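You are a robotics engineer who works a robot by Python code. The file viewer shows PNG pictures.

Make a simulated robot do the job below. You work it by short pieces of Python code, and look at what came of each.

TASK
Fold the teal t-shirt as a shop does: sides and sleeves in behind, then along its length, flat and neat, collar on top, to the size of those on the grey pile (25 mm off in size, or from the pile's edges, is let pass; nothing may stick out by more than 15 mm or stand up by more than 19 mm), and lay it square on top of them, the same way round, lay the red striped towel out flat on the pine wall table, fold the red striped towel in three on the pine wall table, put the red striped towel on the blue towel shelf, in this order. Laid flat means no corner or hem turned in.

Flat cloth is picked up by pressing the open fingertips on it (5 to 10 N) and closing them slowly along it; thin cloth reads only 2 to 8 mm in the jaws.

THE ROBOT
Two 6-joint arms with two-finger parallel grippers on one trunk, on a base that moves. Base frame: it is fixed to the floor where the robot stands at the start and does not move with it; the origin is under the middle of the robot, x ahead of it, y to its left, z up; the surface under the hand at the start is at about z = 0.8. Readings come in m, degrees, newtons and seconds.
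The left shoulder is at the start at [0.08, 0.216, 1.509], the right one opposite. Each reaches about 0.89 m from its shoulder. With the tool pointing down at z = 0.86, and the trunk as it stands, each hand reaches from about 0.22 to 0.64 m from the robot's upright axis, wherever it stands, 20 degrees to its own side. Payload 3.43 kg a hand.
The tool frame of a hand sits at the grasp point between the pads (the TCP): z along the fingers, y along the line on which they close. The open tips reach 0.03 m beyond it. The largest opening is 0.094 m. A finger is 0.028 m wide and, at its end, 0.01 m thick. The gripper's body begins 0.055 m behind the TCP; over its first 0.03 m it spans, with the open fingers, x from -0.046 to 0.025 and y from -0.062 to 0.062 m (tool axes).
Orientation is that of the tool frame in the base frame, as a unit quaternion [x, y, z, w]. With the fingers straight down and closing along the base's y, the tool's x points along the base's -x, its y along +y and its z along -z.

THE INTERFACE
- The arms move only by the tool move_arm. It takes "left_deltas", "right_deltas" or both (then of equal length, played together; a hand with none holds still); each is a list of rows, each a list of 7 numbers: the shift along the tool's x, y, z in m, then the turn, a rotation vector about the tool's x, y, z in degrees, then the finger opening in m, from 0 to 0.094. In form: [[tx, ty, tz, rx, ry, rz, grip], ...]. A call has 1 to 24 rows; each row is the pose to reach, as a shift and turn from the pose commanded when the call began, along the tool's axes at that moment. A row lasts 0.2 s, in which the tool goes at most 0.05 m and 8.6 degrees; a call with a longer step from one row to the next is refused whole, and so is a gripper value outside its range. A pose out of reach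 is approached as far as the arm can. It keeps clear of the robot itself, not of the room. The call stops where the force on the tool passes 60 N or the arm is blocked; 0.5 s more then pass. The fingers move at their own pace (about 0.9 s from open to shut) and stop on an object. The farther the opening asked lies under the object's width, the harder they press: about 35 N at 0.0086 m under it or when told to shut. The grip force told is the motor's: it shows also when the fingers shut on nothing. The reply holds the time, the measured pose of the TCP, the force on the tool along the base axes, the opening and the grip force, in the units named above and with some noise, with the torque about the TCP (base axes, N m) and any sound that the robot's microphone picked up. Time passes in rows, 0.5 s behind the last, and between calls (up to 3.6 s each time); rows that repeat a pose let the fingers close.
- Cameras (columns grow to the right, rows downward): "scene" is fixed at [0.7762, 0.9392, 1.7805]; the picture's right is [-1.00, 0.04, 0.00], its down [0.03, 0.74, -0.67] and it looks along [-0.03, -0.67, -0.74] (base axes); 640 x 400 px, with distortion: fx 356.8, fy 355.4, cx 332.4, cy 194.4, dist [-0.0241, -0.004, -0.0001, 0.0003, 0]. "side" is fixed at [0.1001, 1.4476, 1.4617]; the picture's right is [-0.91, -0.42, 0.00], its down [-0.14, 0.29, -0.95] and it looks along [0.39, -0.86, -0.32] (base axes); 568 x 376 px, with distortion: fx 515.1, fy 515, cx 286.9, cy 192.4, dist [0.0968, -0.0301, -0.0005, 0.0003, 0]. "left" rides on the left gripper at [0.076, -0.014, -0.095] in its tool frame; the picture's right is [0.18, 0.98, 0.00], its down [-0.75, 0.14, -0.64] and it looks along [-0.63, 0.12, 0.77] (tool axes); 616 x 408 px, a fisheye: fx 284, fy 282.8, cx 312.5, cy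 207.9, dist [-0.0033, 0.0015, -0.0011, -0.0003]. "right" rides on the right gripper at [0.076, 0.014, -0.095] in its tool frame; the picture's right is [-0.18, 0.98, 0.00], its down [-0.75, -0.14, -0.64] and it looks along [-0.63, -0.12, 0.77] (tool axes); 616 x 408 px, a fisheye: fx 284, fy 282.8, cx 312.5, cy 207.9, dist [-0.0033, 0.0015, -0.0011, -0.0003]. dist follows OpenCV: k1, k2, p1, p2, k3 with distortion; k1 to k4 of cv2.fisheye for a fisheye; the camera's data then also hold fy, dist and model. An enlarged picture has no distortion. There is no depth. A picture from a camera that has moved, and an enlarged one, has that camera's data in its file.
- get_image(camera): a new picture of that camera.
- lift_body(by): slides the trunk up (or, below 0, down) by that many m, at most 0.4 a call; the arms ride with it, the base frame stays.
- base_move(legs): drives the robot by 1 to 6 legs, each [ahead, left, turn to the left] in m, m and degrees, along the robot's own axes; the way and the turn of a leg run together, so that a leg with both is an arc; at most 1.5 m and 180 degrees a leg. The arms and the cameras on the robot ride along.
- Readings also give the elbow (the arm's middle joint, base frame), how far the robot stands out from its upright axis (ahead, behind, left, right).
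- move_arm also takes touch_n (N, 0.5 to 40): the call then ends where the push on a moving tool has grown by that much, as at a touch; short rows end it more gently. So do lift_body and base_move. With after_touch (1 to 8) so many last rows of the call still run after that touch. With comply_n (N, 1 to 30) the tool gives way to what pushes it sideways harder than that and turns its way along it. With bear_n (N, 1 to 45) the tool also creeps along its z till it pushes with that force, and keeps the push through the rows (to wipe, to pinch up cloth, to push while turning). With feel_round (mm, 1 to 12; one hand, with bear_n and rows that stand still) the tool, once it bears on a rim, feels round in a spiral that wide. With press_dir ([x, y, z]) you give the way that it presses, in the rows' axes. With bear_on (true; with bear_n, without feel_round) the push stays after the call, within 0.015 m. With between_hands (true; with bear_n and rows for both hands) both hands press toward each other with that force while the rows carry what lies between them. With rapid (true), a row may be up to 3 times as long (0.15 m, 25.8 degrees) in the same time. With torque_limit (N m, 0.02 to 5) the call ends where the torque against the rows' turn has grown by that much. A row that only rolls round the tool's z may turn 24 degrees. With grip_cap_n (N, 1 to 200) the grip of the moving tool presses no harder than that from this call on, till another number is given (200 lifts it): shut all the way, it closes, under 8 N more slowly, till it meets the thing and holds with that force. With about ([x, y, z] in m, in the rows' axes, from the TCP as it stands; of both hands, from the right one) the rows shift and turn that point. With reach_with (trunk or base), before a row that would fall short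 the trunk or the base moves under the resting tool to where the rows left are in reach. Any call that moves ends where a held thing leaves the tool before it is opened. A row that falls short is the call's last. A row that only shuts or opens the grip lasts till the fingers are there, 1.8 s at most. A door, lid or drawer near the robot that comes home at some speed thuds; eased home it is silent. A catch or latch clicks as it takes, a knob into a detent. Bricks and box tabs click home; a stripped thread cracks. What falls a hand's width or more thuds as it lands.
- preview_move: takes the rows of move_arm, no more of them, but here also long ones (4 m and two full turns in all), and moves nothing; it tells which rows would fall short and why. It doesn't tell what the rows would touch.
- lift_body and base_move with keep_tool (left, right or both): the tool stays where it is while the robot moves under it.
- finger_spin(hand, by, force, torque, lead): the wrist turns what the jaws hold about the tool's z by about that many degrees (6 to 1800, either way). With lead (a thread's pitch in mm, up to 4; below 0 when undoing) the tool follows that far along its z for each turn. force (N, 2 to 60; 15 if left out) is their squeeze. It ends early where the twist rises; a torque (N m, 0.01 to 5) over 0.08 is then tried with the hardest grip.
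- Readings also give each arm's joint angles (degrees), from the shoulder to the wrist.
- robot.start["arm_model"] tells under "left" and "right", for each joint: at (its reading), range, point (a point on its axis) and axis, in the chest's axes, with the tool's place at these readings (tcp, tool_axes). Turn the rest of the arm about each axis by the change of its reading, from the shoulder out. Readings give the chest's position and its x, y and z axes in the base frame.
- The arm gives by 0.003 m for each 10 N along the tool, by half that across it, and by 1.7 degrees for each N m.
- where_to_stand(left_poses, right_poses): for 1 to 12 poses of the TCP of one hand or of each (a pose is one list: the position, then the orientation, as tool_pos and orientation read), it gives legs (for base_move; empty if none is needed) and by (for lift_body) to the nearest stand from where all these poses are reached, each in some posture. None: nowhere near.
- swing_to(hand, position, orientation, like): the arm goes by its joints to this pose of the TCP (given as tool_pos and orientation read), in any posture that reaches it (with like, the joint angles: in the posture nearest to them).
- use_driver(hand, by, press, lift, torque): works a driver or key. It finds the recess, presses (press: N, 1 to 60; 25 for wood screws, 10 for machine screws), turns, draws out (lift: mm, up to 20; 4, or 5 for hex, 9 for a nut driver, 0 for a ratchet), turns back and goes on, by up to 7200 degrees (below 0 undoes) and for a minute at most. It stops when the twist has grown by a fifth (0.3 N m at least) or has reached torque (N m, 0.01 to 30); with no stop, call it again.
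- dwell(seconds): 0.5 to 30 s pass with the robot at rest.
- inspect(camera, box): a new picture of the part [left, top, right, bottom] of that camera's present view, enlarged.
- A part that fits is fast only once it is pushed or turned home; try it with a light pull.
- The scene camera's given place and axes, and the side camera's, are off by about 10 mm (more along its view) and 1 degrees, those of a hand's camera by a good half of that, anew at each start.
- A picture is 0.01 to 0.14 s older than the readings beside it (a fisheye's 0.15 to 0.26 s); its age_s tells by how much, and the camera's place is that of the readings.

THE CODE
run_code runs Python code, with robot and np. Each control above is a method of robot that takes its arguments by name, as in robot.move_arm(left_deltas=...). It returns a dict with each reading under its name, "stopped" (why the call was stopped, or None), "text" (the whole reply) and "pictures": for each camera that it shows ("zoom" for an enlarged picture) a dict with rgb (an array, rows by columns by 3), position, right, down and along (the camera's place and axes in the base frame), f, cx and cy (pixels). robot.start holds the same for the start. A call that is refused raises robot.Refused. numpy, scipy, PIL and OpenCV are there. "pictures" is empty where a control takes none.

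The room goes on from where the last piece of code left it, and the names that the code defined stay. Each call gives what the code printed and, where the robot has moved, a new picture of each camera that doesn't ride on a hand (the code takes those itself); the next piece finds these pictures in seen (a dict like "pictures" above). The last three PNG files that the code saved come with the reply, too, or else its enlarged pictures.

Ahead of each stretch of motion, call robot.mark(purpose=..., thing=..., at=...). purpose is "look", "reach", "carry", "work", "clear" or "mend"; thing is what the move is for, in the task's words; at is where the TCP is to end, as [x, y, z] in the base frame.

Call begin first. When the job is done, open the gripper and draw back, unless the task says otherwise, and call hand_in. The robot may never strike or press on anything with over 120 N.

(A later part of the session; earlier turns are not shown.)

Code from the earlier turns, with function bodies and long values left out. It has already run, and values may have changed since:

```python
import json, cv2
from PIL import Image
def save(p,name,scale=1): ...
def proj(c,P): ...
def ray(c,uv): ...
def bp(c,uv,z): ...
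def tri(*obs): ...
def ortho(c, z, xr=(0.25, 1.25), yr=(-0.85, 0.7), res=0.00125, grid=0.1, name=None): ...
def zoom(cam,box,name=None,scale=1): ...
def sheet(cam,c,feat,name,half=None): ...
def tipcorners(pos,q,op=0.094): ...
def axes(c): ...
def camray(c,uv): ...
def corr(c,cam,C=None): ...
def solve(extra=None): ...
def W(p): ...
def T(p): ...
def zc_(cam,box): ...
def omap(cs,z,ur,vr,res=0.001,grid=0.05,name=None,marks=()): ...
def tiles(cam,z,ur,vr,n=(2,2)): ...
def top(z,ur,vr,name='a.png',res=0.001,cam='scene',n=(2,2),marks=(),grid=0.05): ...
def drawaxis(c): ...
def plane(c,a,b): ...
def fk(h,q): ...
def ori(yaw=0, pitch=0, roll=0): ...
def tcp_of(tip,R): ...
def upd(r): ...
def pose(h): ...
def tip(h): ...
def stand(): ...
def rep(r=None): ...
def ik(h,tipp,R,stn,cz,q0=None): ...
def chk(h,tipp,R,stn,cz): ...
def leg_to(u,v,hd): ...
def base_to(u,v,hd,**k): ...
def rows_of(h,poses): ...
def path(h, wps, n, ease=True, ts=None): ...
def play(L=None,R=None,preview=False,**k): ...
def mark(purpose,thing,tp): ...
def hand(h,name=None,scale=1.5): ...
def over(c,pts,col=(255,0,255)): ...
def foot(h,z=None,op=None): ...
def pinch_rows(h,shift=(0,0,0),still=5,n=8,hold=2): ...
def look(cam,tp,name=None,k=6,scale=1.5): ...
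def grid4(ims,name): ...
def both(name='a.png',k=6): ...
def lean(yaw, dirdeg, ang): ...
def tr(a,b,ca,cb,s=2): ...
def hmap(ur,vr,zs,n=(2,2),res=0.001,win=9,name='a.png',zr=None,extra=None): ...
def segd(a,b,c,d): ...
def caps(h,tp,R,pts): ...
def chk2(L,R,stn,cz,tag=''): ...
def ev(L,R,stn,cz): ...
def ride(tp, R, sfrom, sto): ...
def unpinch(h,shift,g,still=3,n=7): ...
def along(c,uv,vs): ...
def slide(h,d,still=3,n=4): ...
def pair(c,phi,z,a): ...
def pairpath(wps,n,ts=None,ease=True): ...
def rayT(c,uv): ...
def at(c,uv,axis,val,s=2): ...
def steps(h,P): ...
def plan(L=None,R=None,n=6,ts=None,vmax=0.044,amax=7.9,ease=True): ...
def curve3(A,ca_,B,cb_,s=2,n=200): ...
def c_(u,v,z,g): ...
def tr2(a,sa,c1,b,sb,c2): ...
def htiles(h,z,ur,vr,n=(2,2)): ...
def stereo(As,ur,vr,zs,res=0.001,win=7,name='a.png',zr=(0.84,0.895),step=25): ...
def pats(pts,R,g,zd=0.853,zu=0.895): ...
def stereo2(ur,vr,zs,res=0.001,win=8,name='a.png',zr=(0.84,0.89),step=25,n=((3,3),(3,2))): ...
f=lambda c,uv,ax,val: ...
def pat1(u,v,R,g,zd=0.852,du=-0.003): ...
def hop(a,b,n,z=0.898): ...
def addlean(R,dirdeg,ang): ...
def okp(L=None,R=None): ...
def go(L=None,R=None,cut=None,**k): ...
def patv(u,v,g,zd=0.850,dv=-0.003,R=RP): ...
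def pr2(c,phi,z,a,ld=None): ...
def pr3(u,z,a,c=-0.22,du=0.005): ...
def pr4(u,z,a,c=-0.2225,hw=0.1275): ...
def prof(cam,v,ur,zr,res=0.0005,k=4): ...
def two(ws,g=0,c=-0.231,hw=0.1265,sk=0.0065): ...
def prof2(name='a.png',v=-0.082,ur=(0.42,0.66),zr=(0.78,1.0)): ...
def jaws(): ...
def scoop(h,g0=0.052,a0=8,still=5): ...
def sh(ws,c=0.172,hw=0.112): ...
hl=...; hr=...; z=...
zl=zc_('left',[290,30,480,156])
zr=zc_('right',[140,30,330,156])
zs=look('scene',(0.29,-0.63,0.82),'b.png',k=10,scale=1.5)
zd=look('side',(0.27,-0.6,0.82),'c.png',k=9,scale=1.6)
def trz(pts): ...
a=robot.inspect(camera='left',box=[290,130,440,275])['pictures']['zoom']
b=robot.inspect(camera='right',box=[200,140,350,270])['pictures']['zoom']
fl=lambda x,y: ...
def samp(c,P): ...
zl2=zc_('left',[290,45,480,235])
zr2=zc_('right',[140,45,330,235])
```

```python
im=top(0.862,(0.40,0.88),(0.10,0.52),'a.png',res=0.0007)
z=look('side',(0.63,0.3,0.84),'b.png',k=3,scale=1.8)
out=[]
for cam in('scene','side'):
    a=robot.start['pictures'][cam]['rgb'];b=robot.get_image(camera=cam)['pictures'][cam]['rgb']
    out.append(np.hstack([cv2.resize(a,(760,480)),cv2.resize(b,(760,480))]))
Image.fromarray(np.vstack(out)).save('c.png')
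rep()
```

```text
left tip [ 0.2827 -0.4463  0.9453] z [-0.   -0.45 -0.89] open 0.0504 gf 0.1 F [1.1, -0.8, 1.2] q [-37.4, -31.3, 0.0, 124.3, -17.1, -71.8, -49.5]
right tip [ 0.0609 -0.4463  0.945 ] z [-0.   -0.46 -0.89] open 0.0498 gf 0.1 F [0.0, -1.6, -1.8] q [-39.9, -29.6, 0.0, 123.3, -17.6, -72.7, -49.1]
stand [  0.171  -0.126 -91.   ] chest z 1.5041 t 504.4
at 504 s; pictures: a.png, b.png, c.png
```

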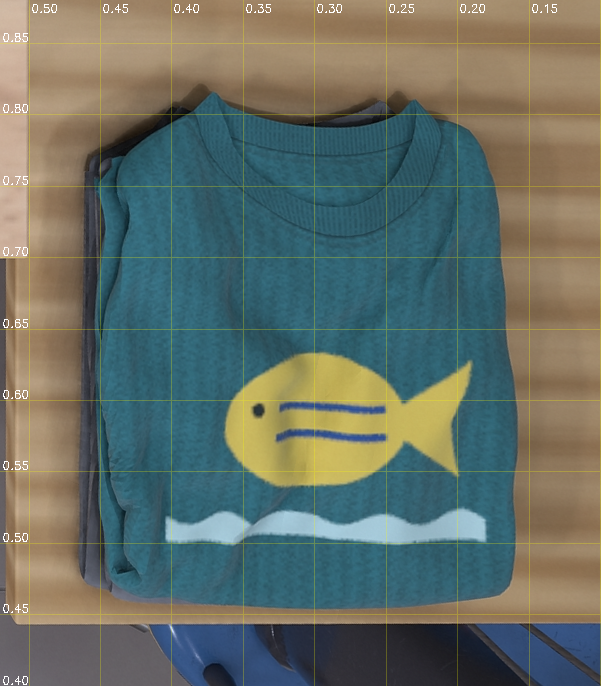

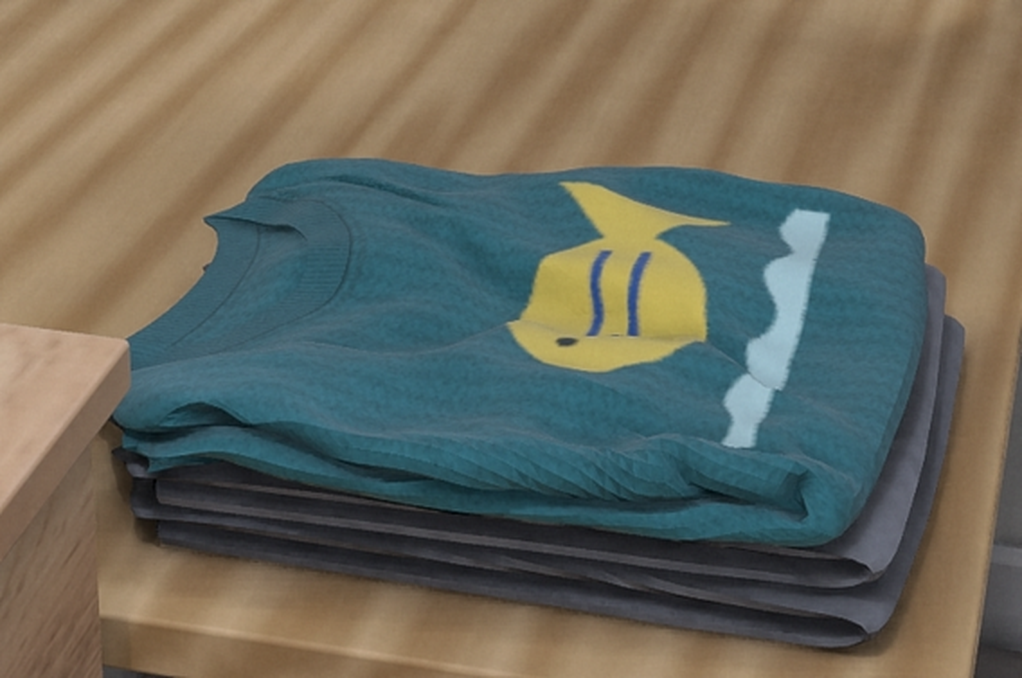

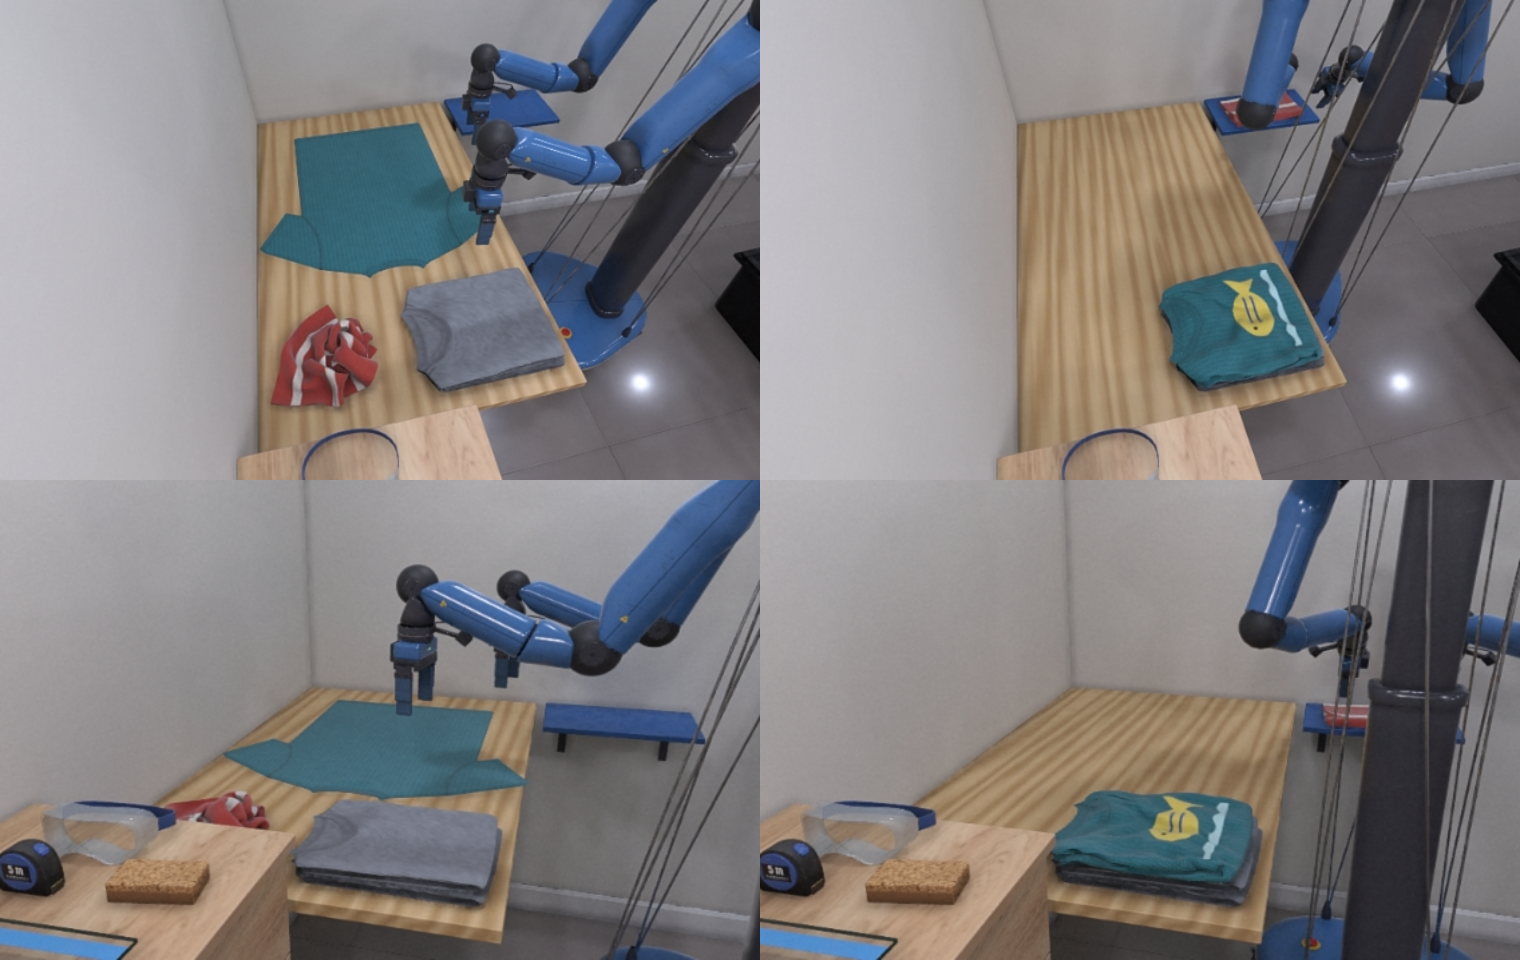

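Request:
hand_in()

```text
Handed in.
```

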